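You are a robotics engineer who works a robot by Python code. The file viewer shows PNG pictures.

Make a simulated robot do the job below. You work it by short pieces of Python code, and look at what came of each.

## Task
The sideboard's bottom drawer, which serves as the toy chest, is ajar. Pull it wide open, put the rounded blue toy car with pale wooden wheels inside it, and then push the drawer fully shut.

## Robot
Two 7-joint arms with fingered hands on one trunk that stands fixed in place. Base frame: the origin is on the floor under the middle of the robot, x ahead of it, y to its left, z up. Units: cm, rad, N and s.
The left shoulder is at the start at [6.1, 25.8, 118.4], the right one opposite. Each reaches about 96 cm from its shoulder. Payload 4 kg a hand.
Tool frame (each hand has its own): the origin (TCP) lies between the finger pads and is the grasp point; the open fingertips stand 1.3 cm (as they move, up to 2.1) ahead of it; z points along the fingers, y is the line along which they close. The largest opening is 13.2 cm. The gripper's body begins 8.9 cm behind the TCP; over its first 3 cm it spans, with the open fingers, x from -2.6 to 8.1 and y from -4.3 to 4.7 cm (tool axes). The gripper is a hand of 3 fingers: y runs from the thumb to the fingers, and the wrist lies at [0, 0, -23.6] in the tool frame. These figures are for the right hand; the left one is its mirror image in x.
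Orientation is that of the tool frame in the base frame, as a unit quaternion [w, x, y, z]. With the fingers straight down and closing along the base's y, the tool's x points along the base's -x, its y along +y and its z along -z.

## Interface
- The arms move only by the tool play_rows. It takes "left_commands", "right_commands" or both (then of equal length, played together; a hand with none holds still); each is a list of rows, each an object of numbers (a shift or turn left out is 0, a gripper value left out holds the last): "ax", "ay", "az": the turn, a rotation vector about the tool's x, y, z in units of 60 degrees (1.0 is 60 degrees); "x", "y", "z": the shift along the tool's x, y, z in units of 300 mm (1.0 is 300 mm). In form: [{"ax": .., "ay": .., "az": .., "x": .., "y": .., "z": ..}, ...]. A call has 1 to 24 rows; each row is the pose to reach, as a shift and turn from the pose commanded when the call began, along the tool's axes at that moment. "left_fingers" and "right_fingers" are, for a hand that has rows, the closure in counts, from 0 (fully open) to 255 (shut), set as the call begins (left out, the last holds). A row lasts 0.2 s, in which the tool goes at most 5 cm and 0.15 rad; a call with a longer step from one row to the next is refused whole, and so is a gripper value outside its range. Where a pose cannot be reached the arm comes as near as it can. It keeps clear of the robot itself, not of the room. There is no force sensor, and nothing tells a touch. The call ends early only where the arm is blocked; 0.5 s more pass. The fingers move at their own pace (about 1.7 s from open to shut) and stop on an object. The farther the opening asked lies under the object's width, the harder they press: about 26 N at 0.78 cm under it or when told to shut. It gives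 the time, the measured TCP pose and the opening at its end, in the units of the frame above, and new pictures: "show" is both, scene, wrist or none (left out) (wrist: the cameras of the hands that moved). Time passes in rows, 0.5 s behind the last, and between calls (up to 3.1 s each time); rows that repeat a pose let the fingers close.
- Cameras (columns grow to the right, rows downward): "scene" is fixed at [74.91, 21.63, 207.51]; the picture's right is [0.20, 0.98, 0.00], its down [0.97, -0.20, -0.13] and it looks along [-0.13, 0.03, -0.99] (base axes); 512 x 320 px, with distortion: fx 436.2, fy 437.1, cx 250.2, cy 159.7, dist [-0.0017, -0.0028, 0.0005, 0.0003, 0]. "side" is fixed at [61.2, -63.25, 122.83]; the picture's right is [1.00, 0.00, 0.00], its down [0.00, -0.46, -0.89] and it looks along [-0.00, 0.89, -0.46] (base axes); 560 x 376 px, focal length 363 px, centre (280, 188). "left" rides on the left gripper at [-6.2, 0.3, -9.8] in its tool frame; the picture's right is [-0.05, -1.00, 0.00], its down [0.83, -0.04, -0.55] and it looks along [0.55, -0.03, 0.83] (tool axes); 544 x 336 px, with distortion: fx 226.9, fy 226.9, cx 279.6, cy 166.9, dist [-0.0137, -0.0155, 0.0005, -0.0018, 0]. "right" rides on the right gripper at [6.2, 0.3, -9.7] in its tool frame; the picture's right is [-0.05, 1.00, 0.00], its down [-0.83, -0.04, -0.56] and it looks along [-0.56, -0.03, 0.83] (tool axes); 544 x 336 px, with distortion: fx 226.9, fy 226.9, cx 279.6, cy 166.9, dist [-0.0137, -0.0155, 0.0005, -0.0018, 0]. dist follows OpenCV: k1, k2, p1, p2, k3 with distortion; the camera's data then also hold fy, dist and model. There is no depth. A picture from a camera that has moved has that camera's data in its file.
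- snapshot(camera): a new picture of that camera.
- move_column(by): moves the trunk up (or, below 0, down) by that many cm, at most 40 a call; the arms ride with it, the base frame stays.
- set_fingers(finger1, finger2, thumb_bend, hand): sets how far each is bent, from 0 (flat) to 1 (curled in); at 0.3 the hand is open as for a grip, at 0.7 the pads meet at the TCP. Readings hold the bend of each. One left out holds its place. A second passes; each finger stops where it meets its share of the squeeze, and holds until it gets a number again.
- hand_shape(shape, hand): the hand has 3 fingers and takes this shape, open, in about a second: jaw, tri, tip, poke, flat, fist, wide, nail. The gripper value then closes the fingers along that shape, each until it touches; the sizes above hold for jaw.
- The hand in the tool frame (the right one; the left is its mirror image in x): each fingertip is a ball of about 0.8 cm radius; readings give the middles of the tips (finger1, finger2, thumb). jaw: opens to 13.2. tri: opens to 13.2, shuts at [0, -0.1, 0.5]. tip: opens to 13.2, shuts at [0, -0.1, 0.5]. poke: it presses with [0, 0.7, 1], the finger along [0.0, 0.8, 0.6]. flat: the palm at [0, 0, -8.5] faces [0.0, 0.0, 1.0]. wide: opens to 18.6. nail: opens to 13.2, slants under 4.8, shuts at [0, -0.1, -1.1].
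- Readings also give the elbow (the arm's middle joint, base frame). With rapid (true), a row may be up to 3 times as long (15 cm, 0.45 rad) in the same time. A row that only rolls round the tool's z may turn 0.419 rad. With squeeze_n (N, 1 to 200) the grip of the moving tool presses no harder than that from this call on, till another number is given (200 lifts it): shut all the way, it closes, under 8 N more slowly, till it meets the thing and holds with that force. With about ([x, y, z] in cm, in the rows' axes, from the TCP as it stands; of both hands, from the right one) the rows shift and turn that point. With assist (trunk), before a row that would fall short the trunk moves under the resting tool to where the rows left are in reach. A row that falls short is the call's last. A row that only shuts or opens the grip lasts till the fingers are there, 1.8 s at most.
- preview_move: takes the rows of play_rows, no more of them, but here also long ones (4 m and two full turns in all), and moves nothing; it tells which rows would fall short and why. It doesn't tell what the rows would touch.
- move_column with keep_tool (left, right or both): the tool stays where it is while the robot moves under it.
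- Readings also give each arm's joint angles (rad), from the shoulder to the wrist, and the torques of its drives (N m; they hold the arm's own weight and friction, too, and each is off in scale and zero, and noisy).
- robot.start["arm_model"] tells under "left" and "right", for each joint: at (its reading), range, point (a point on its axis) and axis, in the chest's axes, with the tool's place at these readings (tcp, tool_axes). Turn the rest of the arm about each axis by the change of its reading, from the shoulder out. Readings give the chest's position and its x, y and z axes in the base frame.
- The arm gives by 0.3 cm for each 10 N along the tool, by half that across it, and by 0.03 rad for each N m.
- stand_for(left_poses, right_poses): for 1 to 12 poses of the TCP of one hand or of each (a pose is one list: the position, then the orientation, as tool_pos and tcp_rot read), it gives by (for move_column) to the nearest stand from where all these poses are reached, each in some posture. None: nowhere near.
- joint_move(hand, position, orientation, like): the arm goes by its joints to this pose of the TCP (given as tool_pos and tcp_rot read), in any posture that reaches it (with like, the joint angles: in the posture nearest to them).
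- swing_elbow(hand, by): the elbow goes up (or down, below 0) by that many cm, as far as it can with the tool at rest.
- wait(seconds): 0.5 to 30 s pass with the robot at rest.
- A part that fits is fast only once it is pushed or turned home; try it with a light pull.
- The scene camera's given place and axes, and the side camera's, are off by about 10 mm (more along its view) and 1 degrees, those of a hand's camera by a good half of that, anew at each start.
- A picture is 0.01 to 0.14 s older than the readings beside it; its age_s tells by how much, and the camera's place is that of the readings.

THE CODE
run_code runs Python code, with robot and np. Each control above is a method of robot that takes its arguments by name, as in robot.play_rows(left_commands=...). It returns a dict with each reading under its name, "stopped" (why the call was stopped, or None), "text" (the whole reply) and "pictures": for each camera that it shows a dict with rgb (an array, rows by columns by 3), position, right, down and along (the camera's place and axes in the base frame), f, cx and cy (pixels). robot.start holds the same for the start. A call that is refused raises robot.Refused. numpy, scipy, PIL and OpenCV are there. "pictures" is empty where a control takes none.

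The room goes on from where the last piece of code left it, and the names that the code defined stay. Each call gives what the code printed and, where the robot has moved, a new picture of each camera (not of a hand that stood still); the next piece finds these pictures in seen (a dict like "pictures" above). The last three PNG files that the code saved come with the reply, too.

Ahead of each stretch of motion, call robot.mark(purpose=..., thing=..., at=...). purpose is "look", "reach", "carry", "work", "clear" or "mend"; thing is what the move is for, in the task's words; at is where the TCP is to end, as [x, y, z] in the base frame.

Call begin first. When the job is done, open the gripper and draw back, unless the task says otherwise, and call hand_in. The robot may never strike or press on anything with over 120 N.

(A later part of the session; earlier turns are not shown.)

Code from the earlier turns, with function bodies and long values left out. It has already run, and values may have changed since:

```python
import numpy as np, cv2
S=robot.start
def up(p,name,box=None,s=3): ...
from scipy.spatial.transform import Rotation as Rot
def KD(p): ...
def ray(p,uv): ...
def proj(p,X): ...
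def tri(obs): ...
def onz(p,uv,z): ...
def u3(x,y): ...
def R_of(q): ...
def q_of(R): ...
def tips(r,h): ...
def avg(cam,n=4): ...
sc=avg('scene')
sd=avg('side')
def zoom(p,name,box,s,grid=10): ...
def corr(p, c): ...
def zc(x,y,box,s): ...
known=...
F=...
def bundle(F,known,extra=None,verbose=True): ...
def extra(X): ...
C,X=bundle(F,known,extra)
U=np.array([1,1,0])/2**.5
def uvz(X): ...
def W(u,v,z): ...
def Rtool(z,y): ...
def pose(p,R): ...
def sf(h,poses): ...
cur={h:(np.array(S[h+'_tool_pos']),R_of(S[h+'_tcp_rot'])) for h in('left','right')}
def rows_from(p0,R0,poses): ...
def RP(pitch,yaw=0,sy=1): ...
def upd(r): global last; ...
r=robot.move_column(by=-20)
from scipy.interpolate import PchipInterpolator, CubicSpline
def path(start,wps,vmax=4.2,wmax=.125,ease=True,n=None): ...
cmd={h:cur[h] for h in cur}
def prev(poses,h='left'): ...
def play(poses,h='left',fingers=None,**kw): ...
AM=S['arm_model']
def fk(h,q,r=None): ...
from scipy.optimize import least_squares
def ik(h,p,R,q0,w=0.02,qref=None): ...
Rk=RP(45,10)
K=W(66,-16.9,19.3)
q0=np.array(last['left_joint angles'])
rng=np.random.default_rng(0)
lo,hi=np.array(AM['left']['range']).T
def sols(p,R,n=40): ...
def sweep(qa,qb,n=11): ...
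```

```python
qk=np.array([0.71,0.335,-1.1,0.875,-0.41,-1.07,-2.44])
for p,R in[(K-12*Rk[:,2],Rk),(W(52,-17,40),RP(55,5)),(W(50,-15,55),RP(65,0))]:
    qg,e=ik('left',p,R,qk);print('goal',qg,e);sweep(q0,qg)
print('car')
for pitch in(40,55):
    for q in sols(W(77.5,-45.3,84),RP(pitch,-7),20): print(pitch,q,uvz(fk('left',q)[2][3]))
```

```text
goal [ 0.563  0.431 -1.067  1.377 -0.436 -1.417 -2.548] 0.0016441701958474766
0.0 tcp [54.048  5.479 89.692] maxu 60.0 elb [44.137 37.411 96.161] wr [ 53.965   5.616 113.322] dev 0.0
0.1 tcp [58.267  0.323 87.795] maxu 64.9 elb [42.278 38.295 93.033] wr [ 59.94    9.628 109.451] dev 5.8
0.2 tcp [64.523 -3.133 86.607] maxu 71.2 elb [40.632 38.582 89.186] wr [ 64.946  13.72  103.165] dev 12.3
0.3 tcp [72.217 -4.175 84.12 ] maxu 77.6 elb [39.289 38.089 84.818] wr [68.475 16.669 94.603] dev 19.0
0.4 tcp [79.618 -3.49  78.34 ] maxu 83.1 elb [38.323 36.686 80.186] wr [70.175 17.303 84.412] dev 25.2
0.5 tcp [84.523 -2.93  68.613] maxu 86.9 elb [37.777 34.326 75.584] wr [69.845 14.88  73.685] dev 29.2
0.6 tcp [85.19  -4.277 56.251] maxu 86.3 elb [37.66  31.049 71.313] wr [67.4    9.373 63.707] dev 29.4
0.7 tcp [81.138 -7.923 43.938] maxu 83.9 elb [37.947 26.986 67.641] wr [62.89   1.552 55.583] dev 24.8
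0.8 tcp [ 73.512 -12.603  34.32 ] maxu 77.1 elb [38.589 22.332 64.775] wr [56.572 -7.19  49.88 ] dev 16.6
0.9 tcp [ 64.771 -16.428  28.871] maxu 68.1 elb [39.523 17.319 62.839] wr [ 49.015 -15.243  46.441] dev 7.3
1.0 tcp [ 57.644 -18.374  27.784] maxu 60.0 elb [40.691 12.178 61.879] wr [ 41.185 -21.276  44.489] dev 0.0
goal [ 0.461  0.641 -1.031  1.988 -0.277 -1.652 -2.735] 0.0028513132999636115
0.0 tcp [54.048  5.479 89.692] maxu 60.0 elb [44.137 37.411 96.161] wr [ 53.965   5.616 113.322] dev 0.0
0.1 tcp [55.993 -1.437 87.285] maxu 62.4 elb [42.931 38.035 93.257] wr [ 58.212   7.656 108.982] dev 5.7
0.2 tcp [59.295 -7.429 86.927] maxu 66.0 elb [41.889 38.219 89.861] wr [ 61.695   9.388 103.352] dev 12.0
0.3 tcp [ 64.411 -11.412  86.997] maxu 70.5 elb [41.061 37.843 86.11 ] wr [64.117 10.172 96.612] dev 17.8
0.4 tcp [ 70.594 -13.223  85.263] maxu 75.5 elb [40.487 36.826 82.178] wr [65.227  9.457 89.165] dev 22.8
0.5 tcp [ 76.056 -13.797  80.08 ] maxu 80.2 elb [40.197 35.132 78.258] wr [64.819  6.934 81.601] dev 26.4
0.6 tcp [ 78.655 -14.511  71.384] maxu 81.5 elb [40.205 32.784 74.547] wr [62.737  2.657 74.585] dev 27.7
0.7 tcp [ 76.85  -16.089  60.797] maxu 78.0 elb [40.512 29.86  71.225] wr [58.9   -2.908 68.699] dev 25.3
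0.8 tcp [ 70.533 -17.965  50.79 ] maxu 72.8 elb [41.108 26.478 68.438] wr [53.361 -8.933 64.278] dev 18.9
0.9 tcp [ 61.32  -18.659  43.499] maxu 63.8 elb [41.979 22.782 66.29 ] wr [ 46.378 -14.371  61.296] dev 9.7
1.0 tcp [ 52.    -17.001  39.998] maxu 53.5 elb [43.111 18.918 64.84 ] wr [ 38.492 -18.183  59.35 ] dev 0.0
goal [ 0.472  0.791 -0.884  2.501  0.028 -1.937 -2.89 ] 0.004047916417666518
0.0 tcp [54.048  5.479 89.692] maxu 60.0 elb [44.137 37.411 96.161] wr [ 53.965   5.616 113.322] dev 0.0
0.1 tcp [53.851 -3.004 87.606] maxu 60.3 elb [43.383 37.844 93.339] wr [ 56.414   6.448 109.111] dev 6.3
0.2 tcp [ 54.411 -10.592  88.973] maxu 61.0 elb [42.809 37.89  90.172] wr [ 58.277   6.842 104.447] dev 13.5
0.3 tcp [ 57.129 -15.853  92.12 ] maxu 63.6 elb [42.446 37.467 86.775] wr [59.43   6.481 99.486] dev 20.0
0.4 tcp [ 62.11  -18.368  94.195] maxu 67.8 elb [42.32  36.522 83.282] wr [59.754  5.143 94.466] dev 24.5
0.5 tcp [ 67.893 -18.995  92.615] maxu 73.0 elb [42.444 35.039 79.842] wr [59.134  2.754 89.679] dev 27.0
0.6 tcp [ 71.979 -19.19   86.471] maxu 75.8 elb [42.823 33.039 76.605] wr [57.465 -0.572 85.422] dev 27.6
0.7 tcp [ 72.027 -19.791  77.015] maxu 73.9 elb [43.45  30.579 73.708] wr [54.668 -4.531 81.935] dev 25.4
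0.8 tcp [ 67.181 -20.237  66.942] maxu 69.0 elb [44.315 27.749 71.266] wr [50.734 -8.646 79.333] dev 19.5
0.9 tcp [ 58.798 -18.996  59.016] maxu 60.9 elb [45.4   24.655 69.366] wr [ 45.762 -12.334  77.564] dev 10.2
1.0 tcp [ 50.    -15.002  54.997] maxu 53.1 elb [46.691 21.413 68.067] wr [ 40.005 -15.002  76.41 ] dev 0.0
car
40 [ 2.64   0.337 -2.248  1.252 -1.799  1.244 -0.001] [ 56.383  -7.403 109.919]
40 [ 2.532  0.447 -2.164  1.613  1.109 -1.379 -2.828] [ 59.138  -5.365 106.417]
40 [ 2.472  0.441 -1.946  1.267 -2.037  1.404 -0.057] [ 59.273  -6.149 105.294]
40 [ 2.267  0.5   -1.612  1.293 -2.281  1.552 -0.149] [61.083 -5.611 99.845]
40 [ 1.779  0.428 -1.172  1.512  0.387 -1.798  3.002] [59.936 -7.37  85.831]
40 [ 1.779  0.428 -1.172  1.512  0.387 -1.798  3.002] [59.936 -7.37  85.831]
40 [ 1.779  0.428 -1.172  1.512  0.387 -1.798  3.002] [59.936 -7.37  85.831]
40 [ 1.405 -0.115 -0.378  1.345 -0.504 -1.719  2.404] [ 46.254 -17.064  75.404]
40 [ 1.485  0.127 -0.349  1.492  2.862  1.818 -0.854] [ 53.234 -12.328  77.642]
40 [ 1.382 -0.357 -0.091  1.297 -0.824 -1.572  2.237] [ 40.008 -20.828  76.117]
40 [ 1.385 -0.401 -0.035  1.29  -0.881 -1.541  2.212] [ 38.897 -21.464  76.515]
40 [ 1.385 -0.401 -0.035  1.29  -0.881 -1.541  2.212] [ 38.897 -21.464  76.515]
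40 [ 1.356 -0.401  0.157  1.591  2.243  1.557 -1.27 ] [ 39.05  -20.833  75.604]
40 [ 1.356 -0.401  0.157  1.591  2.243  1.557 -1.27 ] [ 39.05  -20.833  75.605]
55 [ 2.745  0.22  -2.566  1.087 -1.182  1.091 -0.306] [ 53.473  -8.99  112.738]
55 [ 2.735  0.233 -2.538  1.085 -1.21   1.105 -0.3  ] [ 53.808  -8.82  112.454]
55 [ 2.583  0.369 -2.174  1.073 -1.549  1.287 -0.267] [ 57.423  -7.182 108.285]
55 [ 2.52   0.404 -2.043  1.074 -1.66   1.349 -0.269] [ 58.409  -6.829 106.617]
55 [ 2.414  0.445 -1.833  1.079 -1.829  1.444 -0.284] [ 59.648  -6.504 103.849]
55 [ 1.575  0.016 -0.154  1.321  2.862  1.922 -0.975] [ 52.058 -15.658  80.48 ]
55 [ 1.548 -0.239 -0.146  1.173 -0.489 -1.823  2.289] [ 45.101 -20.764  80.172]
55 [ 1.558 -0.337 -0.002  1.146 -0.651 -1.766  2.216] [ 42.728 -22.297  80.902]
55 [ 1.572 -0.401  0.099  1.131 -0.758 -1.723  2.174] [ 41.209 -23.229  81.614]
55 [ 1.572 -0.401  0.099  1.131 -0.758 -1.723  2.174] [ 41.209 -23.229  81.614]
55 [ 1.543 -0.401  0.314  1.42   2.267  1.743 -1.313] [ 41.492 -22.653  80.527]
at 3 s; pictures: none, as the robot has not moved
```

```python
def swing(q,dz):
    p,R,pts=fk('left',q);z0=pts[3][2]
    for s in np.linspace(0,1,12)[1:]:
        qq=np.clip(q,lo+1e-4,hi-1e-4)
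        def f(x):
            a,B,pt=fk('left',x);return np.r_[a-p,Rot.from_matrix(R.T@B).as_rotvec()*20,.1*(pt[3][2]-z0-dz*s),.02*(x-qq)]
        q=least_squares(f,qq,bounds=(lo,hi)).x
    return q
for dz in(-4,-8,-14,-20,4,8):
    q=swing(q0,dz);print(dz,q,uvz(fk('left',q)[2][3]),fk('left',q)[0])
def sim(q,poses,every=2,quiet=False):
    worst=0
    for i,(p,R) in enumerate(poses):
        q,e=ik('left',p,R,q);worst=max(worst,e)
        if not quiet and (i%every==0 or i==len(poses)-1):
            pts=fk('left',q)[2];print('  ',i,uvz(p).round(0),q.round(2),round(e,1),'elb',uvz(pts[3]).round(0),'wr',uvz(pts[5]).round(0))
    return q,worst
qa=np.array([1.24,0.38,-1.869,0.9,-2.8,1.102,0.828])
for pitch,yaw in[(45,0),(45,10),(52,0),(52,10)]:
    print(pitch,yaw);sim(qa,[(W(u,-16.9,19.3),RP(pitch,yaw)) for u in(71,66,60,55,50,45,40)],1)
```

```text
-4 [-1.112  1.143  2.216  2.268 -1.135  2.007 -1.194] [44.124 37.428 96.018] [34.342 42.091 89.656]
-8 [-1.102  1.142  2.207  2.269 -1.137  2.007 -1.194] [44.106 37.446 95.879] [34.34 42.09 89.62]
-14 [-1.086  1.141  2.195  2.271 -1.139  2.007 -1.195] [44.08  37.473 95.67 ] [34.338 42.088 89.566]
-20 [-1.071  1.14   2.183  2.273 -1.141  2.007 -1.195] [44.052 37.498 95.46 ] [34.336 42.086 89.512]
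4 [-1.152  1.131  2.245  2.268 -1.128  1.993 -1.203] [43.774 37.54  96.595] [34.339 42.093 89.693]
8 [-1.152  1.13   2.246  2.268 -1.128  1.993 -1.203] [43.758 37.547 96.597] [34.335 42.094 89.694]
45 0
   0 [ 71. -17.  19.] [ 1.32  0.4  -2.04  0.86 -2.86  0.92  0.81] 0.0 elb [54. -2. 71.] wr [ 54. -17.  36.]
   1 [ 66. -17.  19.] [ 1.33  0.38 -2.1   0.98 -2.86  1.03  0.9 ] 0.0 elb [53. -2. 71.] wr [ 49. -17.  36.]
   2 [ 60. -17.  19.] [ 1.32  0.34 -2.15  1.08 -2.86  1.16  0.98] 0.0 elb [52. -3. 70.] wr [ 43. -17.  36.]
   3 [ 55. -17.  19.] [ 1.29  0.29 -2.17  1.13 -2.86  1.25  1.04] 0.0 elb [51. -4. 69.] wr [ 38. -17.  36.]
   4 [ 50. -17.  19.] [ 1.26  0.24 -2.18  1.16 -2.86  1.34  1.08] 0.0 elb [49. -5. 68.] wr [ 33. -17.  36.]
   5 [ 45. -17.  19.] [ 1.21  0.17 -2.18  1.17 -2.86  1.42  1.11] 0.0 elb [47. -6. 67.] wr [ 28. -17.  36.]
   6 [ 40. -17.  19.] [ 1.16  0.1  -2.19  1.15 -2.86  1.48  1.14] 0.0 elb [44. -7. 66.] wr [ 23. -17.  36.]
45 10
   0 [ 71. -17.  19.] [ 1.26  0.37 -1.86  0.76 -2.82  0.98  0.75] 0.0 elb [52. -2. 69.] wr [ 55. -20.  36.]
   1 [ 66. -17.  19.] [ 1.25  0.37 -1.89  0.9  -2.85  1.1   0.84] 0.0 elb [52. -2. 69.] wr [ 50. -20.  36.]
   2 [ 60. -17.  19.] [ 1.23  0.35 -1.93  1.01 -2.86  1.22  0.92] 0.0 elb [51. -2. 69.] wr [ 44. -20.  36.]
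   3 [ 55. -17.  19.] [ 1.21  0.31 -1.96  1.06 -2.86  1.31  0.99] 0.0 elb [50. -3. 68.] wr [ 39. -20.  36.]
   4 [ 50. -17.  19.] [ 1.18  0.25 -1.99  1.09 -2.86  1.39  1.05] 0.0 elb [48. -4. 67.] wr [ 34. -20.  36.]
   5 [ 45. -17.  19.] [ 1.14  0.19 -2.01  1.1  -2.86  1.46  1.09] 0.0 elb [46. -5. 66.] wr [ 29. -20.  36.]
   6 [ 40. -17.  19.] [ 1.1   0.11 -2.02  1.08 -2.86  1.52  1.14] 0.0 elb [43. -6. 65.] wr [ 24. -20.  36.]
52 0
   0 [ 71. -17.  19.] [ 1.31  0.49 -1.91  0.91 -2.79  0.83  0.64] 0.0 elb [55.  0. 71.] wr [ 56. -17.  38.]
   1 [ 66. -17.  19.] [ 1.3   0.49 -1.93  1.04 -2.84  0.95  0.73] 0.0 elb [55.  1. 71.] wr [ 51. -17.  38.]
   2 [ 60. -17.  19.] [ 1.29  0.46 -1.99  1.16 -2.86  1.07  0.83] 0.0 elb [54. -0. 71.] wr [ 45. -17.  38.]
   3 [ 55. -17.  19.] [ 1.28  0.41 -2.04  1.21 -2.86  1.16  0.92] 0.0 elb [53. -1. 70.] wr [ 40. -17.  38.]
   4 [ 50. -17.  19.] [ 1.26  0.34 -2.08  1.25 -2.86  1.25  0.98] 0.0 elb [51. -3. 69.] wr [ 35. -17.  38.]
   5 [ 45. -17.  19.] [ 1.23  0.27 -2.1   1.26 -2.86  1.33  1.04] 0.0 elb [49. -4. 68.] wr [ 30. -17.  38.]
   6 [ 40. -17.  19.] [ 1.18  0.2  -2.11  1.26 -2.86  1.4   1.08] 0.0 elb [47. -5. 67.] wr [ 25. -17.  38.]
52 10
   0 [ 71. -17.  19.] [ 1.29  0.44 -1.83  0.81 -2.7   0.89  0.64] 0.0 elb [54. -1. 71.] wr [ 57. -19.  38.]
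   1 [ 66. -17.  19.] [ 1.27  0.45 -1.86  0.96 -2.75  1.01  0.74] 0.0 elb [54. -0. 70.] wr [ 52. -19.  38.]
   2 [ 60. -17.  19.] [ 1.25  0.43 -1.88  1.08 -2.8   1.13  0.84] 0.0 elb [53. -0. 70.] wr [ 46. -19.  38.]
   3 [ 55. -17.  19.] [ 1.22  0.4  -1.9   1.15 -2.82  1.22  0.91] 0.0 elb [52. -1. 69.] wr [ 41. -19.  38.]
   4 [ 50. -17.  19.] [ 1.19  0.35 -1.91  1.19 -2.85  1.31  0.97] 0.0 elb [50. -1. 68.] wr [ 36. -19.  38.]
   5 [ 45. -17.  19.] [ 1.15  0.29 -1.92  1.21 -2.86  1.38  1.03] 0.0 elb [48. -2. 67.] wr [ 31. -19.  38.]
   6 [ 40. -17.  19.] [ 1.11  0.21 -1.95  1.2  -2.86  1.45  1.08] 0.0 elb [46. -4. 65.] wr [ 26. -19.  38.]
at 3 s; pictures: none, as the robot has not moved
```

```python
def sweepstat(qa,qb,n=15):
    pa,pb=fk('left',qa)[0],fk('left',qb)[0];mu=-99;dev=0;dl=(pb-pa)/np.linalg.norm(pb-pa);eu=-99
    for s in np.linspace(0,1,n):
        p,R,pts=fk('left',qa+(qb-qa)*s)
        hand=np.array([[0,8.4,1.3],[0,-8.4,1.3],[-8.1,0,-10]])@R.T+p
        mu=max(mu,(hand@U).max());dev=max(dev,np.linalg.norm(np.cross(p-pa,dl)));eu=max(eu,pts[3]@U,pts[5]@U)
    return round(mu,1),round(dev,1),round(eu,1)
qs=np.array([0.8,0.6,-1.4,1.8,-2.6,1.5,0.8])
for u,v,z in[(50,-17,35),(48,-12,45),(48,-10,55),(48,-5,50),(50,-20,60)]:
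  for pitch in(60,80):
    for q3 in(-1.0,-1.6):
        qs[2]=q3;qs[0]=-q3*.6
        qg,e=ik('left',W(u,v,z),RP(pitch,0),qs);print((u,v,z),pitch,qg.round(2),round(e,1),uvz(fk('left',qg)[2][3]).round(0),sweepstat(q0,qg))
for mid in[[(W(58,8,62),RP(85,-40)),(W(58,-5,40),RP(70,-15))],[(W(58,18,70),RP(80,-30)),(W(56,10,45),RP(75,-15))],[(W(58,5,70),RP(100,-40)),(W(52,-8,45),RP(85,-15))]]:
    pa=path(cmd['left'],mid+[(K-9*Rk[:,2],Rk)],vmax=8,wmax=.3)
    print(prev(pa));sim(q0,pa,1)
```

```text
(50, -17, 35) 60 [ 1.19  0.79 -1.59  1.9  -2.86  1.48  0.6 ] 0.0 [57. 10. 74.] (np.float64(70.0), np.float64(10.7), np.float64(64.0))
(50, -17, 35) 60 [ 1.21  0.79 -1.62  1.9  -2.85  1.48  0.61] 0.0 [57. 10. 74.] (np.float64(70.0), np.float64(10.5), np.float64(64.0))
(50, -17, 35) 80 [ 0.81  0.88 -1.02  1.86 -2.58  1.32  0.14] 0.0 [53. 17. 72.] (np.float64(71.8), np.float64(12.0), np.float64(65.2))
(50, -17, 35) 80 [ 1.2   0.92 -1.48  1.84 -2.45  1.21  0.33] 0.0 [58. 14. 76.] (np.float64(70.8), np.float64(9.1), np.float64(64.9))
(48, -12, 45) 60 [ 1.07  1.01 -1.39  2.29 -2.86  1.68  0.53] 0.0 [57. 17. 77.] (np.float64(66.9), np.float64(8.2), np.float64(59.9))
(48, -12, 45) 60 [ 1.24  1.   -1.57  2.28 -2.81  1.66  0.61] 0.0 [59. 15. 78.] (np.float64(66.6), np.float64(7.3), np.float64(59.9))
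(48, -12, 45) 80 [ 0.76  1.11 -0.92  2.22 -2.48  1.45  0.23] 0.0 [55. 23. 77.] (np.float64(67.5), np.float64(7.6), np.float64(60.5))
(48, -12, 45) 80 [ 1.22  1.16 -1.42  2.2  -2.39  1.34  0.38] 0.0 [59. 20. 82.] (np.float64(66.7), np.float64(6.1), np.float64(60.4))
(48, -10, 55) 60 [ 1.61  1.11 -1.73  2.51 -2.56  1.75  0.68] 0.1 [62. 16. 85.] (np.float64(63.9), np.float64(4.3), np.float64(61.6))
(48, -10, 55) 60 [ 1.65  1.1  -1.77  2.51 -2.55  1.74  0.69] 0.0 [62. 16. 86.] (np.float64(63.8), np.float64(4.7), np.float64(61.8))
(48, -10, 55) 80 [ 0.8   1.28 -0.76  2.43 -2.25  1.56  0.25] 0.0 [56. 25. 83.] (np.float64(64.3), np.float64(4.6), np.float64(57.6))
(48, -10, 55) 80 [ 1.3   1.33 -1.28  2.42 -2.19  1.46  0.34] 0.0 [59. 23. 87.] (np.float64(63.8), np.float64(5.1), np.float64(58.7))
(48, -5, 50) 60 [ 1.43  1.24 -1.77  2.51 -2.78  1.63  0.67] 0.1 [59. 21. 85.] (np.float64(64.3), np.float64(4.9), np.float64(59.5))
(48, -5, 50) 60 [ 1.49  1.23 -1.83  2.51 -2.78  1.62  0.69] 0.0 [60. 20. 85.] (np.float64(64.3), np.float64(5.3), np.float64(59.8))
(48, -5, 50) 80 [ 0.7   1.44 -0.87  2.42 -2.36  1.31  0.29] 0.0 [56. 28. 87.] (np.float64(64.5), np.float64(6.7), np.float64(57.7))
(48, -5, 50) 80 [ 1.2   1.45 -1.38  2.42 -2.34  1.27  0.34] 0.0 [57. 27. 89.] (np.float64(64.1), np.float64(8.1), np.float64(57.7))
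(50, -20, 60) 60 [ 1.26  0.86 -1.09  2.35 -2.55  2.01  0.36] 0.0 [59. 11. 77.] (np.float64(65.7), np.float64(10.2), np.float64(59.4))
(50, -20, 60) 60 [ 1.49  0.89 -1.33  2.33 -2.43  1.93  0.49] 0.0 [62.  9. 81.] (np.float64(65.5), np.float64(8.3), np.float64(61.5))
(50, -20, 60) 80 [ 1.06  0.92 -0.76  2.24 -2.23  1.87  0.18] 0.0 [58. 15. 76.] (np.float64(66.5), np.float64(8.9), np.float64(60.4))
(50, -20, 60) 80 [ 1.42  1.03 -1.16  2.22 -2.08  1.7   0.31] 0.0 [61. 14. 83.] (np.float64(65.9), np.float64(5.7), np.float64(61.2))
every row is in reach
   0 [55.  6. 86.] [-1.12  1.05  2.1   2.3  -1.21  1.91 -1.29] 0.0 elb [41. 39. 96.] wr [ 55.   7. 110.]
   1 [56.  7. 80.] [-1.13  0.94  1.91  2.34 -1.34  1.74 -1.39] 0.0 elb [38. 40. 96.] wr [ 56.   8. 103.]
   2 [57.  8. 72.] [-1.15  0.88  1.67  2.37 -1.51  1.53 -1.42] 0.0 elb [36. 40. 95.] wr [57.  9. 96.]
   3 [58.  8. 64.] [-1.15  0.89  1.43  2.36 -1.7   1.32 -1.38] 0.0 elb [36. 40. 95.] wr [57.  9. 88.]
   4 [58.  7. 57.] [-1.15  0.99  1.2   2.31 -1.9   1.11 -1.2 ] 0.0 elb [40. 39. 94.] wr [56.  8. 80.]
   5 [58.  3. 50.] [-1.1   1.22  0.97  2.26 -2.16  0.96 -0.76] 0.0 elb [47. 36. 92.] wr [54.  5. 73.]
   6 [58. -2. 44.] [-1.15  1.62  0.85  2.18 -2.46  0.89 -0.09] 0.0 elb [56. 28. 91.] wr [52.  0. 66.]
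   7 [58. -7. 38.] [-1.15  2.14  0.65  2.03 -2.67  0.95  0.65] 0.0 elb [63. 12. 90.] wr [49. -5. 59.]
   8 [ 59. -12.  32.] [-1.15  2.57  0.51  1.81 -2.57  0.92  1.1 ] 3.0 elb [63. -2. 89.] wr [ 49. -10.  55.]
   9 [ 59. -16.  28.] [-1.15  2.57  0.55  1.73 -2.49  0.86  1.1 ] 8.7 elb [62. -2. 89.] wr [ 51. -13.  55.]
   10 [ 60. -18.  26.] [-1.15  2.57  0.56  1.7  -2.46  0.84  1.12] 11.5 elb [62. -2. 89.] wr [ 52. -14.  55.]
left hand would fall short: row 10 (row 10: joint 5 at its end (1 is at the shoulder); short by 6.3 cm and 0.122 rad; another posture of the arm reaches the last pose; with assist the robot looks for a place from which the rows are in reach)
   0 [55.  8. 87.] [-1.08  1.    2.11  2.29 -1.2   1.94 -1.31] 0.0 elb [40. 39. 95.] wr [ 55.   9. 111.]
   1 [56. 12. 83.] [-1.01  0.78  1.94  2.32 -1.32  1.82 -1.48] 0.0 elb [32. 41. 93.] wr [ 55.  14. 106.]
   2 [58. 16. 77.] [-0.97  0.58  1.74  2.33 -1.48  1.66 -1.61] 0.0 elb [26. 40. 91.] wr [ 55.  18. 100.]
   3 [58. 18. 69.] [-0.94  0.47  1.51  2.34 -1.65  1.48 -1.62] 0.0 elb [23. 40. 90.] wr [54. 20. 93.]
   4 [58. 17. 62.] [-0.9   0.45  1.27  2.35 -1.85  1.32 -1.53] 0.0 elb [22. 39. 88.] wr [53. 19. 85.]
   5 [57. 15. 55.] [-0.82  0.47  1.02  2.33 -2.08  1.21 -1.38] 0.0 elb [23. 39. 85.] wr [52. 16. 78.]
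   6 [56. 12. 48.] [-0.68  0.47  0.76  2.28 -2.33  1.15 -1.24] 0.0 elb [24. 37. 80.] wr [51. 13. 71.]
   7 [56.  8. 42.] [-0.5   0.39  0.53  2.21 -2.62  1.11 -1.1 ] 0.0 elb [23. 34. 75.] wr [49.  9. 64.]
   8 [56.  2. 36.] [-0.3   1.01 -0.02  2.11 -2.86  1.03 -0.19] 0.1 elb [43. 34. 79.] wr [47.  3. 58.]
   9 [57. -4. 32.] [ 1.48  1.04 -2.06  1.91 -2.86  1.15  0.75] 0.1 elb [60. 15. 82.] wr [46. -4. 53.]
   10 [ 58. -10.  29.] [ 1.39  0.77 -1.98  1.67 -2.85  1.29  0.85] 0.0 elb [59.  8. 76.] wr [ 44. -12.  48.]
   11 [ 59. -16.  26.] [ 1.34  0.58 -1.92  1.43 -2.85  1.36  0.88] 0.0 elb [57.  2. 73.] wr [ 44. -18.  44.]
   12 [ 60. -18.  26.] [ 1.32  0.48 -1.89  1.3  -2.85  1.38  0.88] 0.0 elb [55. -0. 72.] wr [ 43. -21.  42.]
left hand would fall short: row 9, 10, 11 (row 9: joint 1, 2 at its end (1 is at the shoulder); short by 3.3 cm and 0.122 rad; another posture of the arm reaches the last pose; with assist the robot looks for a place from which the rows are in reach)
   0 [55.  6. 86.] [-1.15  1.11  2.11  2.27 -1.2   1.95 -1.25] 0.0 elb [43. 38. 96.] wr [ 56.   5. 110.]
   1 [57.  6. 80.] [-1.15  1.13  1.9   2.27 -1.33  1.86 -1.26] 0.0 elb [44. 37. 96.] wr [ 59.   4. 103.]
   2 [58.  5. 72.] [-1.15  1.17  1.66  2.24 -1.48  1.73 -1.22] 0.0 elb [46. 37. 95.] wr [61.  3. 95.]
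   3 [58.  3. 64.] [-1.15  1.25  1.45  2.23 -1.6   1.54 -1.09] 0.0 elb [48. 36. 94.] wr [61.  1. 88.]
   4 [55. -0. 58.] [-1.15  1.37  1.26  2.25 -1.74  1.35 -0.82] 0.0 elb [51. 33. 93.] wr [57. -2. 82.]
   5 [53. -5. 52.] [-1.15  1.58  1.09  2.24 -1.93  1.16 -0.44] 0.0 elb [56. 29. 92.] wr [53. -5. 76.]
   6 [52. -8. 45.] [-1.15  1.86  0.91  2.15 -2.16  0.99  0.03] 0.0 elb [61. 21. 91.] wr [50. -7. 69.]
   7 [ 54. -11.  38.] [-1.15  2.26  0.71  1.99 -2.4   0.93  0.64] 0.0 elb [64.  8. 90.] wr [ 48. -10.  61.]
   8 [ 56. -14.  32.] [-1.15  2.57  0.57  1.8  -2.45  0.9   1.04] 3.5 elb [62. -2. 89.] wr [ 48. -13.  56.]
   9 [ 59. -17.  28.] [-1.15  2.57  0.56  1.73 -2.45  0.86  1.09] 9.0 elb [62. -2. 89.] wr [ 51. -14.  55.]
   10 [ 60. -18.  26.] [-1.15  2.57  0.56  1.7  -2.46  0.84  1.12] 11.5 elb [62. -2. 89.] wr [ 52. -14.  55.]
at 3 s; pictures: scene, side
```

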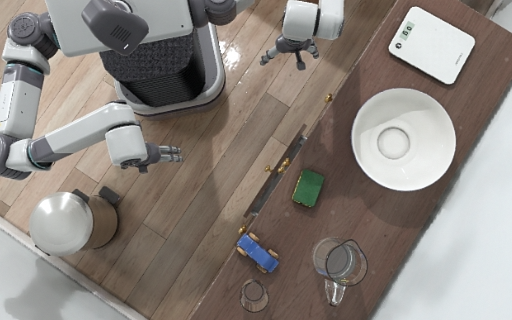

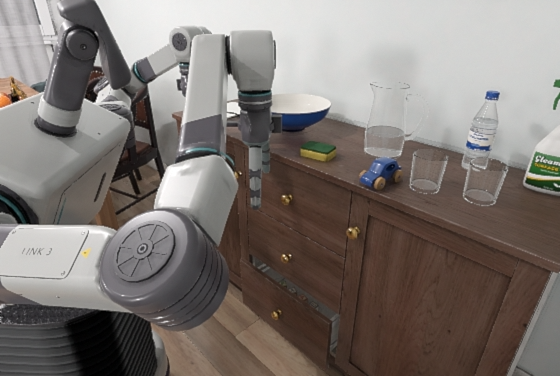

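```python
pg,Rg=W(46.5,-13,49),RP(62,0)
qg,e=ik('left',pg,Rg,np.array([1.3,1.0,-1.55,2.35,-2.65,1.7,0.6]));print(qg,e,sweepstat(q0,qg));sweep(q0,qg)
assert sweepstat(q0,qg)[0]<65.5
robot.mark(purpose='reach',thing="the bottom drawer's knob",at=[58.6,34.6,19.3])
r=robot.joint_move(hand='left',position=[float(a) for a in pg],orientation=[float(a) for a in q_of(Rg)],like=[float(a) for a in qg]);upd(r);print(r['text'])
cmd['left']=cur['left']
```

```text
[ 1.311  0.987 -1.549  2.354 -2.693  1.732  0.619] 0.00020737935444617062 (np.float64(65.6), np.float64(7.0), np.float64(59.7))
0.0 tcp [54.048  5.479 89.692] maxu 60.0 elb [44.137 37.411 96.161] wr [ 53.965   5.616 113.322] dev 0.0
0.1 tcp [56.053  5.685 84.006] maxu 63.4 elb [44.124 37.479 92.226] wr [ 56.931   5.875 107.619] dev 3.8
0.2 tcp [56.895  4.691 78.005] maxu 65.3 elb [44.615 36.783 88.197] wr [ 58.707   4.828 101.565] dev 6.2
0.3 tcp [56.615  2.417 72.165] maxu 65.6 elb [45.602 35.299 84.346] wr [59.103  2.317 95.663] dev 7.0
0.4 tcp [55.343 -0.871 66.893] maxu 64.5 elb [47.04  33.079 80.946] wr [58.008 -1.415 90.366] dev 6.3
0.5 tcp [53.306 -4.653 62.421] maxu 62.3 elb [48.848 30.25  78.236] wr [55.435 -5.777 85.928] dev 4.6
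0.6 tcp [50.846 -8.306 58.758] maxu 59.3 elb [50.924 27.001 76.403] wr [51.591 -9.982 82.317] dev 2.5
0.7 tcp [ 48.419 -11.263  55.744] maxu 55.9 elb [53.154 23.555 75.56 ] wr [ 46.927 -13.245  79.244] dev 1.4
0.8 tcp [ 46.553 -13.128  53.17 ] maxu 52.6 elb [55.425 20.149 75.753] wr [ 42.127 -14.975  76.309] dev 1.9
0.9 tcp [ 45.776 -13.712  50.907] maxu 50.1 elb [57.63  17.005 76.968] wr [ 38.021 -14.886  73.198] dev 1.7
1.0 tcp [ 46.5 -13.   49. ] maxu 49.0 elb [59.662 14.319 79.147] wr [ 35.403 -13.005  69.862] dev 0.0
Traceback (most recent call last):
  File "code15", line 4, in <module>
    assert sweepstat(q0,qg)[0]<65.5
           ^^^^^^^^^^^^^^^^^^^^^^^^
AssertionError
at 3 s; pictures: none, as the robot has not moved
```

```python
robot.mark(purpose='reach',thing="the bottom drawer's knob",at=[58.6,34.6,19.3])
r=robot.joint_move(hand='left',position=[float(a) for a in pg],orientation=[float(a) for a in q_of(Rg)],like=[float(a) for a in qg]);upd(r);print(r['text'])
cmd['left']=cur['left']
```

```text
time_s: 10.4
left_tool_pos: [42.15, 23.72, 49.06]
left_tcp_rot: [0.222, -0.371, 0.897, 0.093]
left_opening: 13.19
left_shape: jaw
left_bend: [0.3, 0.3, 0.3]
left_fingertips: [[-1.23, 7.41, 0.5], [1.21, 7.38, 0.5], [-0.01, -7.45, 0.37]]
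left_joint angles: [1.285, 0.991, -1.511, 2.379, -2.7, 1.761, 0.611]
left_joint torques: [9.55, 3.35, 4.94, 5.87, 0.5, 0.33, 0.01]
left_elbow: [31.53, 52.33, 78.5]
right_tool_pos: [56.47, -0.6, 90.75]
right_tcp_rot: [0.0, 0.0, 1.0, 0.0]
right_opening: 13.19
right_shape: jaw
right_bend: [0.3, 0.3, 0.3]
right_fingertips: [[1.19, 7.41, 0.5], [-1.24, 7.38, 0.42], [-0.01, -7.48, 0.43]]
right_joint angles: [2.175, 0.344, -1.096, 1.911, 1.852, -2.011, 0.084]
right_joint torques: [15.23, -2.11, 8.08, -2.28, -0.9, -0.22, 0.4]
right_elbow: [49.22, -34.75, 97.95]
trunk travel left (down, up): [-1.8, 44.4]
chest position: [13.7, 0.06, 95.03]
chest axes: [[0.8755, -0.0004, -0.4831], [0.0, 1.0, -0.0009], [0.4831, 0.0008, 0.8755]]
at 10 s; pictures: scene, left, side
```

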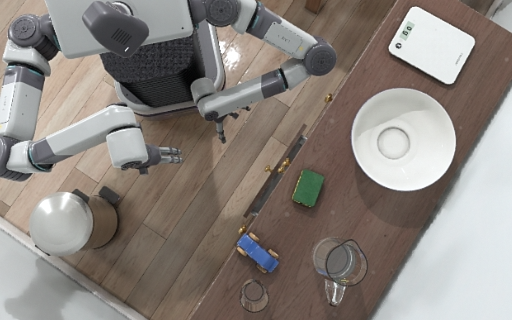

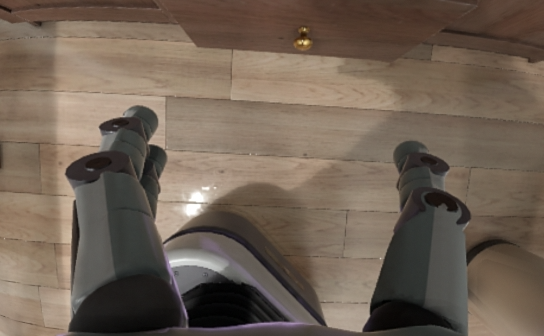

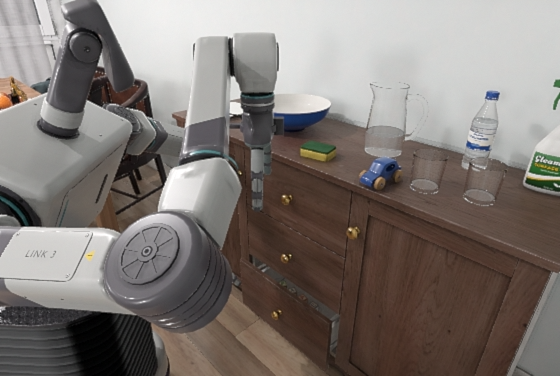

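```python
l1=seen['left'];cl1=corr(l1,C['left'])
print(proj(cl1,X['knob_bot']))
zoom(l1,'a.png',(270,10,340,70),12)
for pitch,yaw in[(45,0),(45,5),(45,10),(50,0),(50,5),(50,10),(40,5)]:
    Rk=RP(pitch,yaw);K=W(66,-16.9,19.3)
    pa=path(cmd['left'],[(K-8*Rk[:,2],Rk)],vmax=8,wmax=.4)
    us=(60,55,50,47,45,43,41,39,37,35)
    full=pa+[(K,Rk)]+[(W(u,-16.9,19.3),Rk) for u in us]
    print(pitch,yaw,dict(zip(range(len(pa)+2,30),us)),prev(full)[:200])
```

```text
[[303.453  41.425]]
45 0 {8: 60, 9: 55, 10: 50, 11: 47, 12: 45, 13: 43, 14: 41, 15: 39, 16: 37, 17: 35} left hand would fall short: row 17 (row 17: the arm would meet the robot's body; short by 0.5 cm and 0.0 rad; no clear posture reaches the last pose from here; it does with the tool turned by [-0.227,
45 5 {8: 60, 9: 55, 10: 50, 11: 47, 12: 45, 13: 43, 14: 41, 15: 39, 16: 37, 17: 35} left hand would fall short: row 17 (row 17: the arm would meet the robot's body; short by 0.4 cm and 0.0 rad; no clear posture reaches the last pose from here; it does with the tool turned by [-0.227,
45 10 {8: 60, 9: 55, 10: 50, 11: 47, 12: 45, 13: 43, 14: 41, 15: 39, 16: 37, 17: 35} every row is in reach
50 0 {8: 60, 9: 55, 10: 50, 11: 47, 12: 45, 13: 43, 14: 41, 15: 39, 16: 37, 17: 35} every row is in reach
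50 5 {8: 60, 9: 55, 10: 50, 11: 47, 12: 45, 13: 43, 14: 41, 15: 39, 16: 37, 17: 35} every row is in reach
50 10 {8: 60, 9: 55, 10: 50, 11: 47, 12: 45, 13: 43, 14: 41, 15: 39, 16: 37, 17: 35} every row is in reach
40 5 {8: 60, 9: 55, 10: 50, 11: 47, 12: 45, 13: 43, 14: 41, 15: 39, 16: 37, 17: 35} left hand would fall short: row 17 (row 17: the arm would meet the robot's body; short by 1.0 cm and 0.0 rad; no clear posture reaches the last pose from here; it does with the tool turned by [-0.192,
at 10 s; pictures: scene, side, a.png
```

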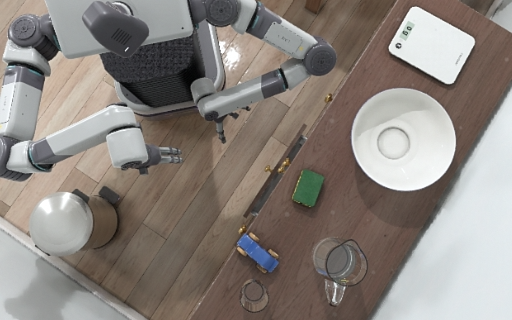

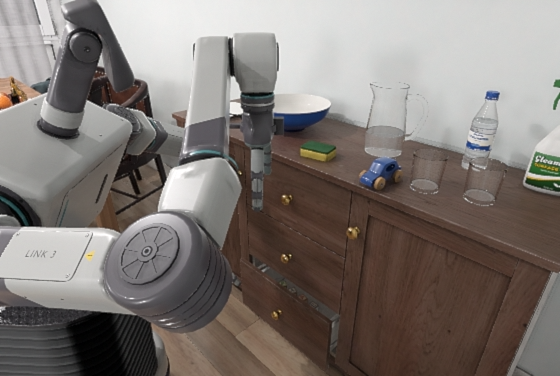

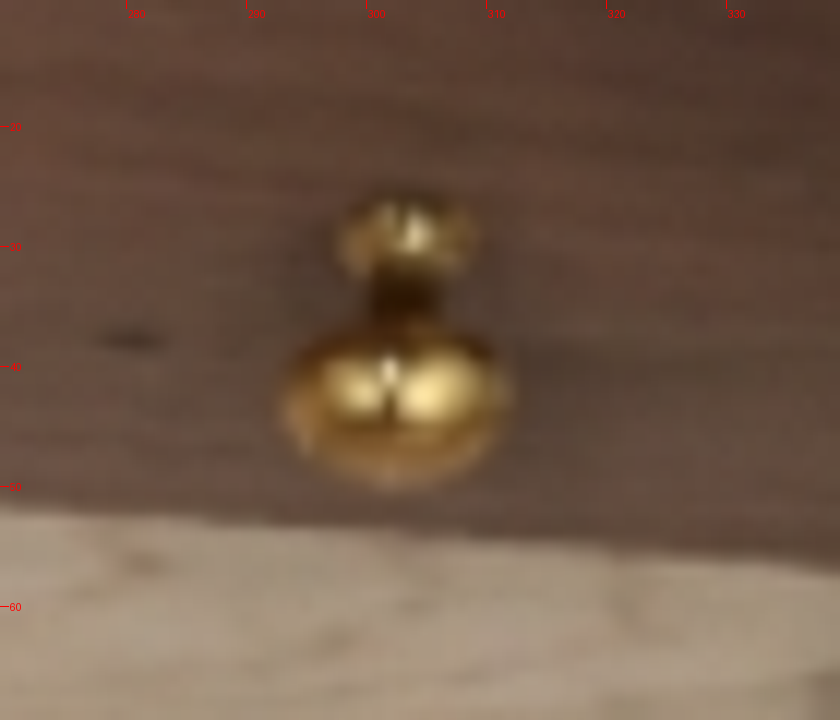

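```python
Rk=RP(45,0);K=W(65.5,-16.85,19.5)
pa=path(cmd['left'],[(K-7*Rk[:,2],Rk)]);print(len(pa),prev(pa))
r=play(pa,fingers=120);print(r['left_fingertips'])
```

```text
9 every row is in reach
stopped None | uvz [ 60.408 -16.935  24.51 ] err [-0.142 -0.085  0.06 ] rot err 0.004 open 7.01 
 q [1.438, 0.478, -2.138, 1.375, -2.864, 1.297, 0.963] tq [14.25, 1.79, 4.05, 2.49, 0.23, 0.57, -0.01] elbow [56.738 -1.216 73.37 ] chest [13.8, 0.04, 95.02]
["left joints allow a turn about the tool's z of: [4.189, -1.92]"]
[[-1.17, 4.38, 0.5], [1.2, 4.27, 0.54], [0.03, -4.41, 0.39]]
at 13 s; pictures: scene, left, side
```

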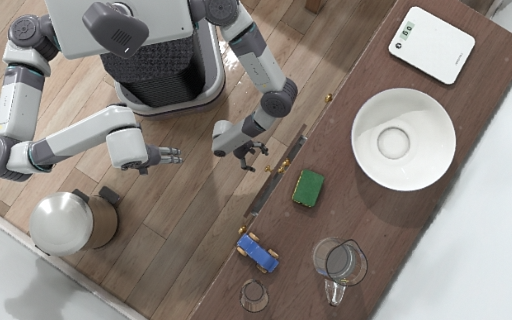

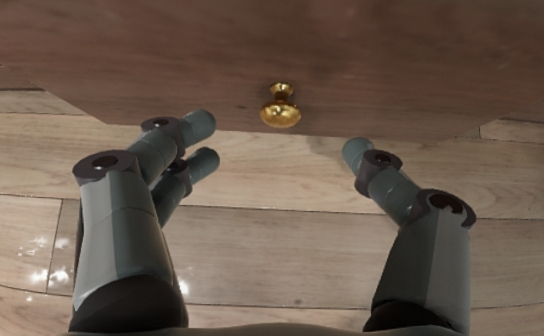

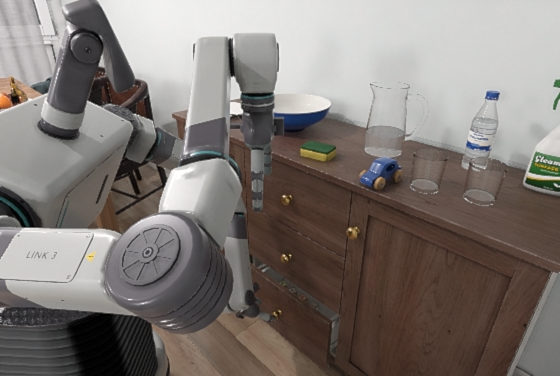

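```python
l2=seen['left'];cl2=corr(l2,C['left']);r2=last
print(proj(cl2,X['knob_bot']),proj(cl2,tips(last,'left')))
zoom(l2,'a.png',(170,60,400,190),6)
```

```text
[[281.483 110.269]] [[203.338 124.457]
 [210.568 161.406]
 [360.251 152.988]]
at 13 s; pictures: a.png
```

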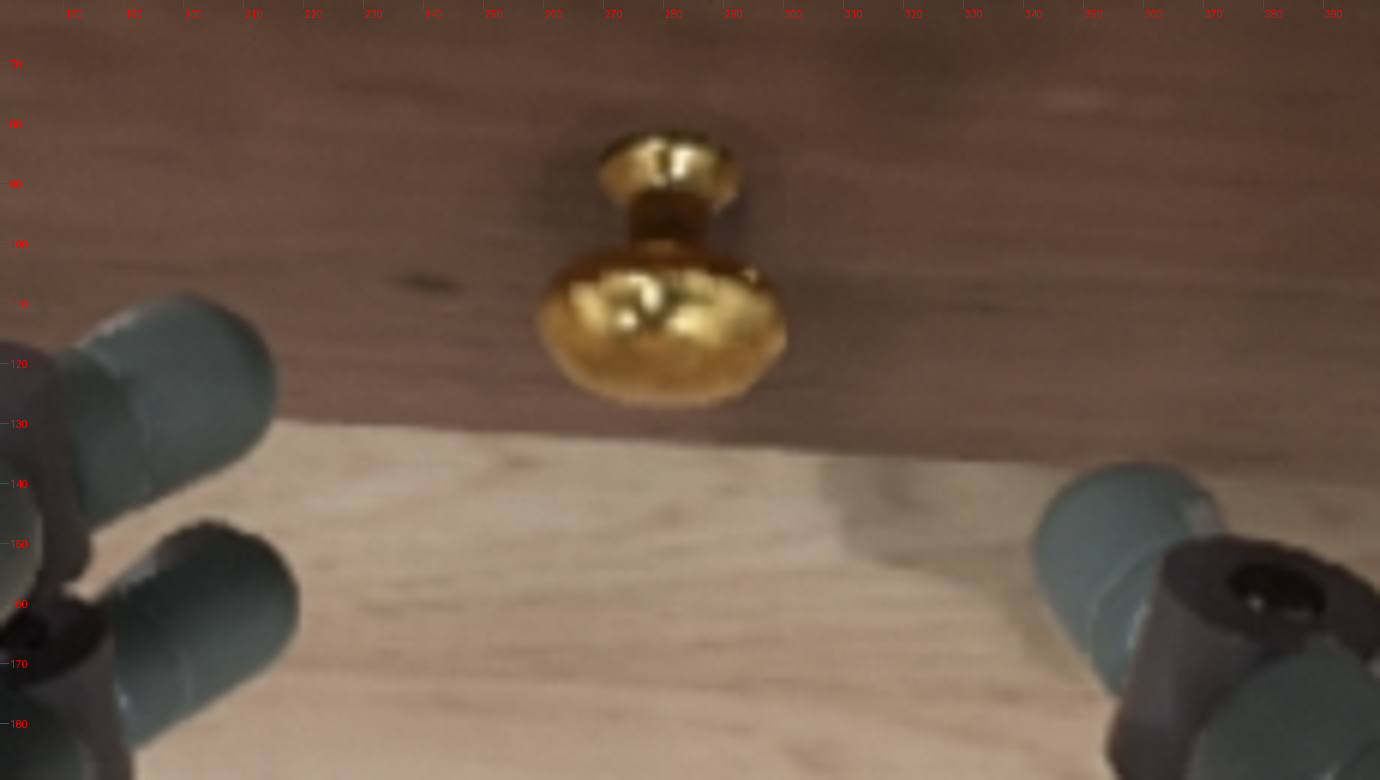

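```python
bF=(170,60);t2=tips(r2,'left')
known2=known+[('left',l2,zc(182,384,bF,6),t2[0],2),('left',l2,zc(214,604,bF,6),t2[1],2),('left',l2,zc(1126,556,bF,6),t2[2],2)]
F['knob_bot']=F['knob_bot'][:3]+[('left',l1,zc(397,405,(270,10),12)),('left',l2,zc(663,325,bF,6))]
F['ros']=[('left',l1,zc(408,242,(270,10),12)),('left',l2,zc(671,174,bF,6)),('side',sd,zc(415,643,(220,220),7))]
F['spot']=[('left',l1,zc(130,341,(270,10),12)),('left',l2,zc(432,284,bF,6))]
C,X=bundle(F,known2,extra)
for n in('knob_bot','ros','spot','knob_mid','front_TL','front_TR'): print(n,uvz(X[n]))
csc,csd=corr(sc,C['scene']),corr(sd,C['side'])
cl2=corr(l2,C['left']);print('head dia',41/226.9*((X['knob_bot']-cl2['position'])@cl2['along']))
```

```text
scene [ 0.991  0.367 -0.548 -0.012  0.003 -0.003]
side [ 0.008 -0.151 -0.26  -0.001 -0.006  0.   ]
right [-0.163  0.228  0.679 -0.001 -0.003 -0.001]
left [ 0.051  0.445 -0.934 -0.004  0.002 -0.006]
knob_bot [57.982 34.068 19.072] [[-0.1, -0.0], [-0.0, 0.2], [-0.1, -0.2], [0.0, -0.2], [-0.0, 0.0]]
knob_mid [61.681 37.59  42.87 ] [[0.1, -0.0], [0.1, -0.1], [-0.2, 0.0]]
knob_top [61.692 37.585 66.328] [[0.4, 0.0], [-0.3, 0.1], [0.1, -0.2]]
knob_R [80.053 19.284 66.012] [[-0.1, -0.3], [0.5, 0.2], [0.1, -0.1]]
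knob_L [43.201 56.117 66.   ] [[0.9, -1.5], [-1.1, -0.1], [0.8, -1.1]]
front_TL [43.913 52.068 30.862] [[-0.2, 0.1], [-0.1, -0.4]]
front_TR [75.727 20.07  30.911] [[0.3, -0.3], [0.2, 0.3]]
button [35.575 76.436 81.903] [[-0.1, 0.8], [0.3, 0.0], [-0.1, 0.4]]
cornerL [13.709 87.85  79.754] [[0.4, 0.1], [0.0, 0.2]]
fl1 [19.457 42.549 -0.013] [[-0.1, 0.2], [0.5, -0.4], [0.4, 1.4]]
fl2 [28.925 51.962  0.006] [[-0.4, -0.2], [-0.1, 0.2], [-0.6, -0.3]]
fl3 [41.465 40.458 -0.008] [[-0.2, 0.5], [-0.3, -0.4]]
glass1 [97.1   19.483 80.43 ] [[0.3, -0.0], [-0.5, 0.3], [-0.2, 0.6]]
ros [59.554 35.62  19.227] [[-0.0, 0.2], [-0.0, -0.1], [0.1, -0.0]]
spot [57.122 38.889 14.068] [[-0.0, 0.1], [0.0, -0.0]]
[[-0.7, 0.1], [-0.5, 0.7], [1.3, -0.7], [-0.2, 0.2], [0.2, -0.1], [0.5, -0.6], [-0.4, -0.0], [-0.5, 0.3], [-0.0, 0.2], [1.5, -0.3], [-0.8, -1.6], [-0.1, 2.9], [-4.4, -1.5], [-2.1, -1.4], [-4.3, 1.7], [0.6, 0.3], [2.8, 0.6], [0.1, 0.1]]
knob_bot [ 65.089 -16.909  19.072]
ros [ 67.298 -16.924  19.227]
spot [ 67.89  -12.893  14.068]
knob_mid [ 70.195 -17.035  42.87 ]
front_TL [67.869  5.767 30.862]
front_TR [ 67.739 -39.356  30.911]
head dia 3.390393496435127
at 13 s; pictures: none, as the robot has not moved
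```

```python
K=W(65.55,-16.9,19.35)
robot.mark(purpose='reach',thing="the bottom drawer's knob",at=[float(a) for a in K.round(1)])
pa=path(cmd['left'],[(K,Rk)],vmax=2.2);print(len(pa))
r=play(pa)
r=play([(K,Rk)],fingers=255);print(r['left_fingertips'],uvz(tips(r,'left')))
```

```text
5
stopped None | uvz [ 65.372 -16.949  19.34 ] err [-0.178 -0.049 -0.01 ] rot err 0.006 open 7.02 
 q [1.349, 0.408, -2.101, 1.058, -2.875, 1.084, 0.915] tq [15.83, 2.64, 3.36, -0.21, -0.19, 0.56, -0.05] elbow [54.207 -2.206 70.61 ] chest [13.78, 0.04, 95.03]
["left joints allow a turn about the tool's z of: [4.014, -2.094]"]
stopped None | uvz [ 65.429 -16.921  19.28 ] err [-0.121 -0.021 -0.07 ] rot err 0.005 open 3.63 
 q [1.349, 0.41, -2.101, 1.059, -2.873, 1.086, 0.916] tq [16.56, 2.34, 3.77, -0.33, -0.66, 0.6, -0.12] elbow [53.995 -1.966 70.77 ] chest [13.77, 0.04, 95.03]
["left joints allow a turn about the tool's z of: [4.014, -2.094]"]
[[-1.14, 3.21, 0.58], [1.2, 2.26, 0.52], [0.06, -2.56, 0.42]] [[ 66.632 -13.707  19.682]
 [ 64.939 -14.661  18.068]
 [ 65.694 -19.479  18.936]]
at 16 s; pictures: scene, left, side
```

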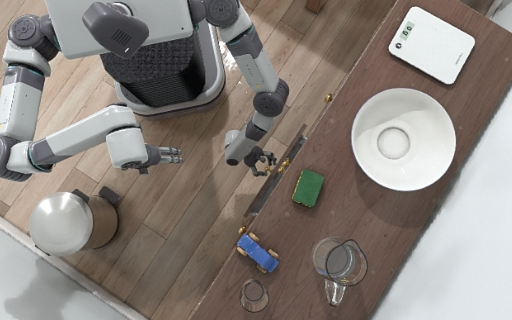

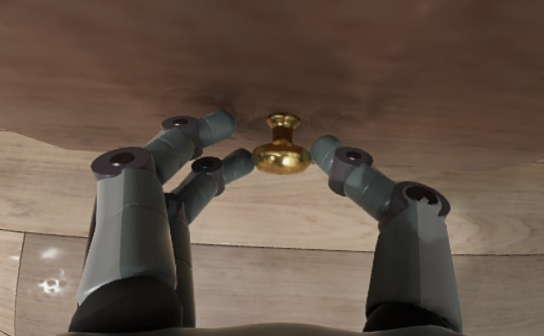

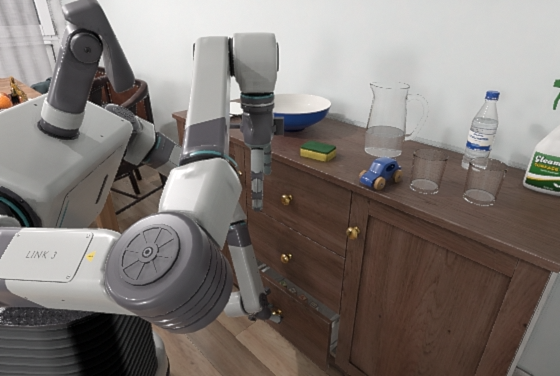

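```python
r=robot.snapshot(camera='left');print(r['text']);l3=r['pictures']['left']
zoom(l3,'a.png',(170,80,400,210),6)
print(proj(corr(l3,C['left']),[X['knob_bot'],X['ros']]))
```

```text
taken
[[279.377 160.595]
 [281.516 122.348]]
at 16 s; pictures: a.png
```

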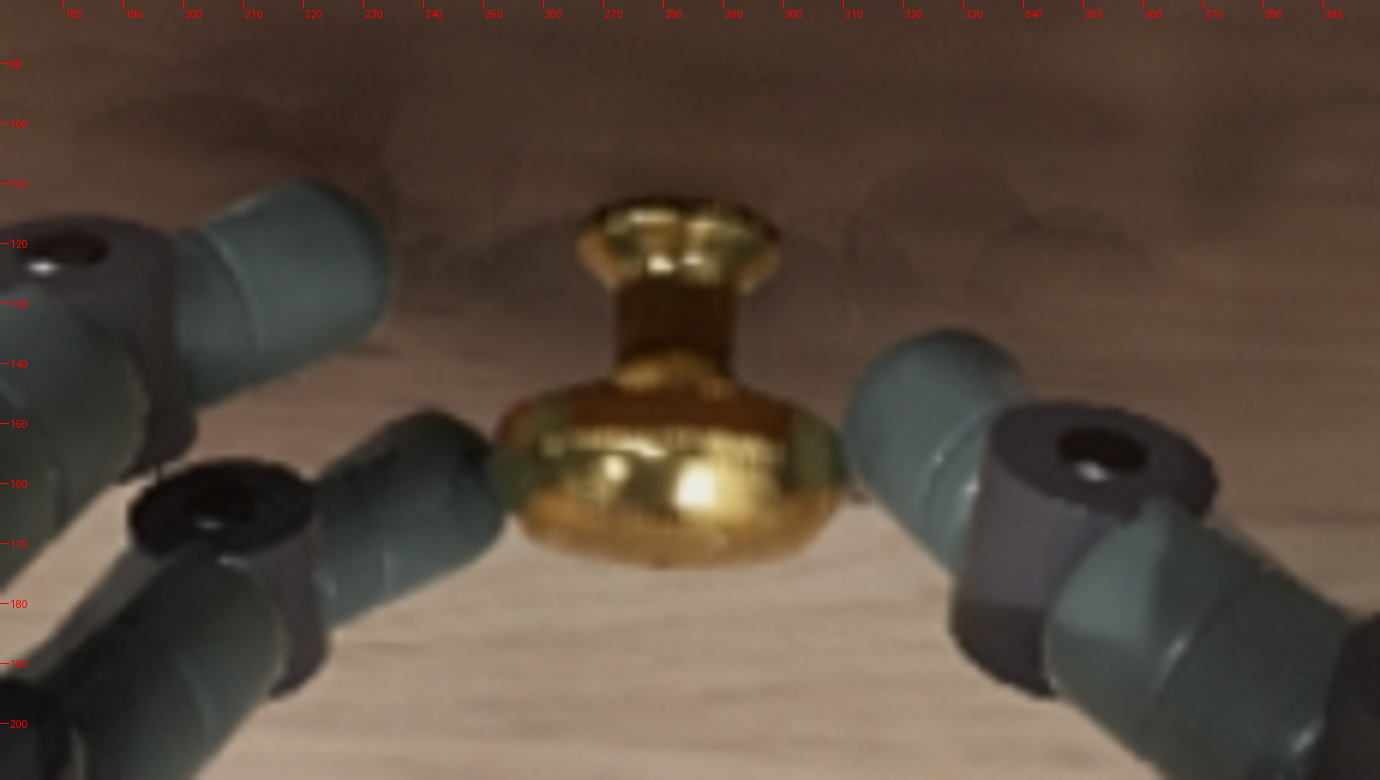

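```python
robot.mark(purpose='work',thing="pull the bottom drawer wide open",at=[float(a) for a in W(42,-16.9,19.35).round(1)])
pa=path(cmd['left'],[(K-14*U,Rk)],vmax=1.6);print(len(pa))
r=play(pa);print(r['left_fingertips'])
```

```text
11
stopped None | uvz [ 51.506 -16.914  19.28 ] err [-0.044 -0.014 -0.07 ] rot err 0.004 open 0.82 
 q [1.288, 0.267, -2.18, 1.197, -2.864, 1.344, 1.077] tq [12.37, -0.9, 3.49, 2.57, 0.23, 0.58, -0.03] elbow [50.494 -5.084 68.44 ] chest [13.75, 0.01, 95.06]
["left joints allow a turn about the tool's z of: [4.189, -1.92]"]
[[-1.27, 0.47, 0.52], [1.25, 1.32, 0.54], [-0.05, -1.61, 0.42]]
at 19 s; pictures: scene, left, side
```

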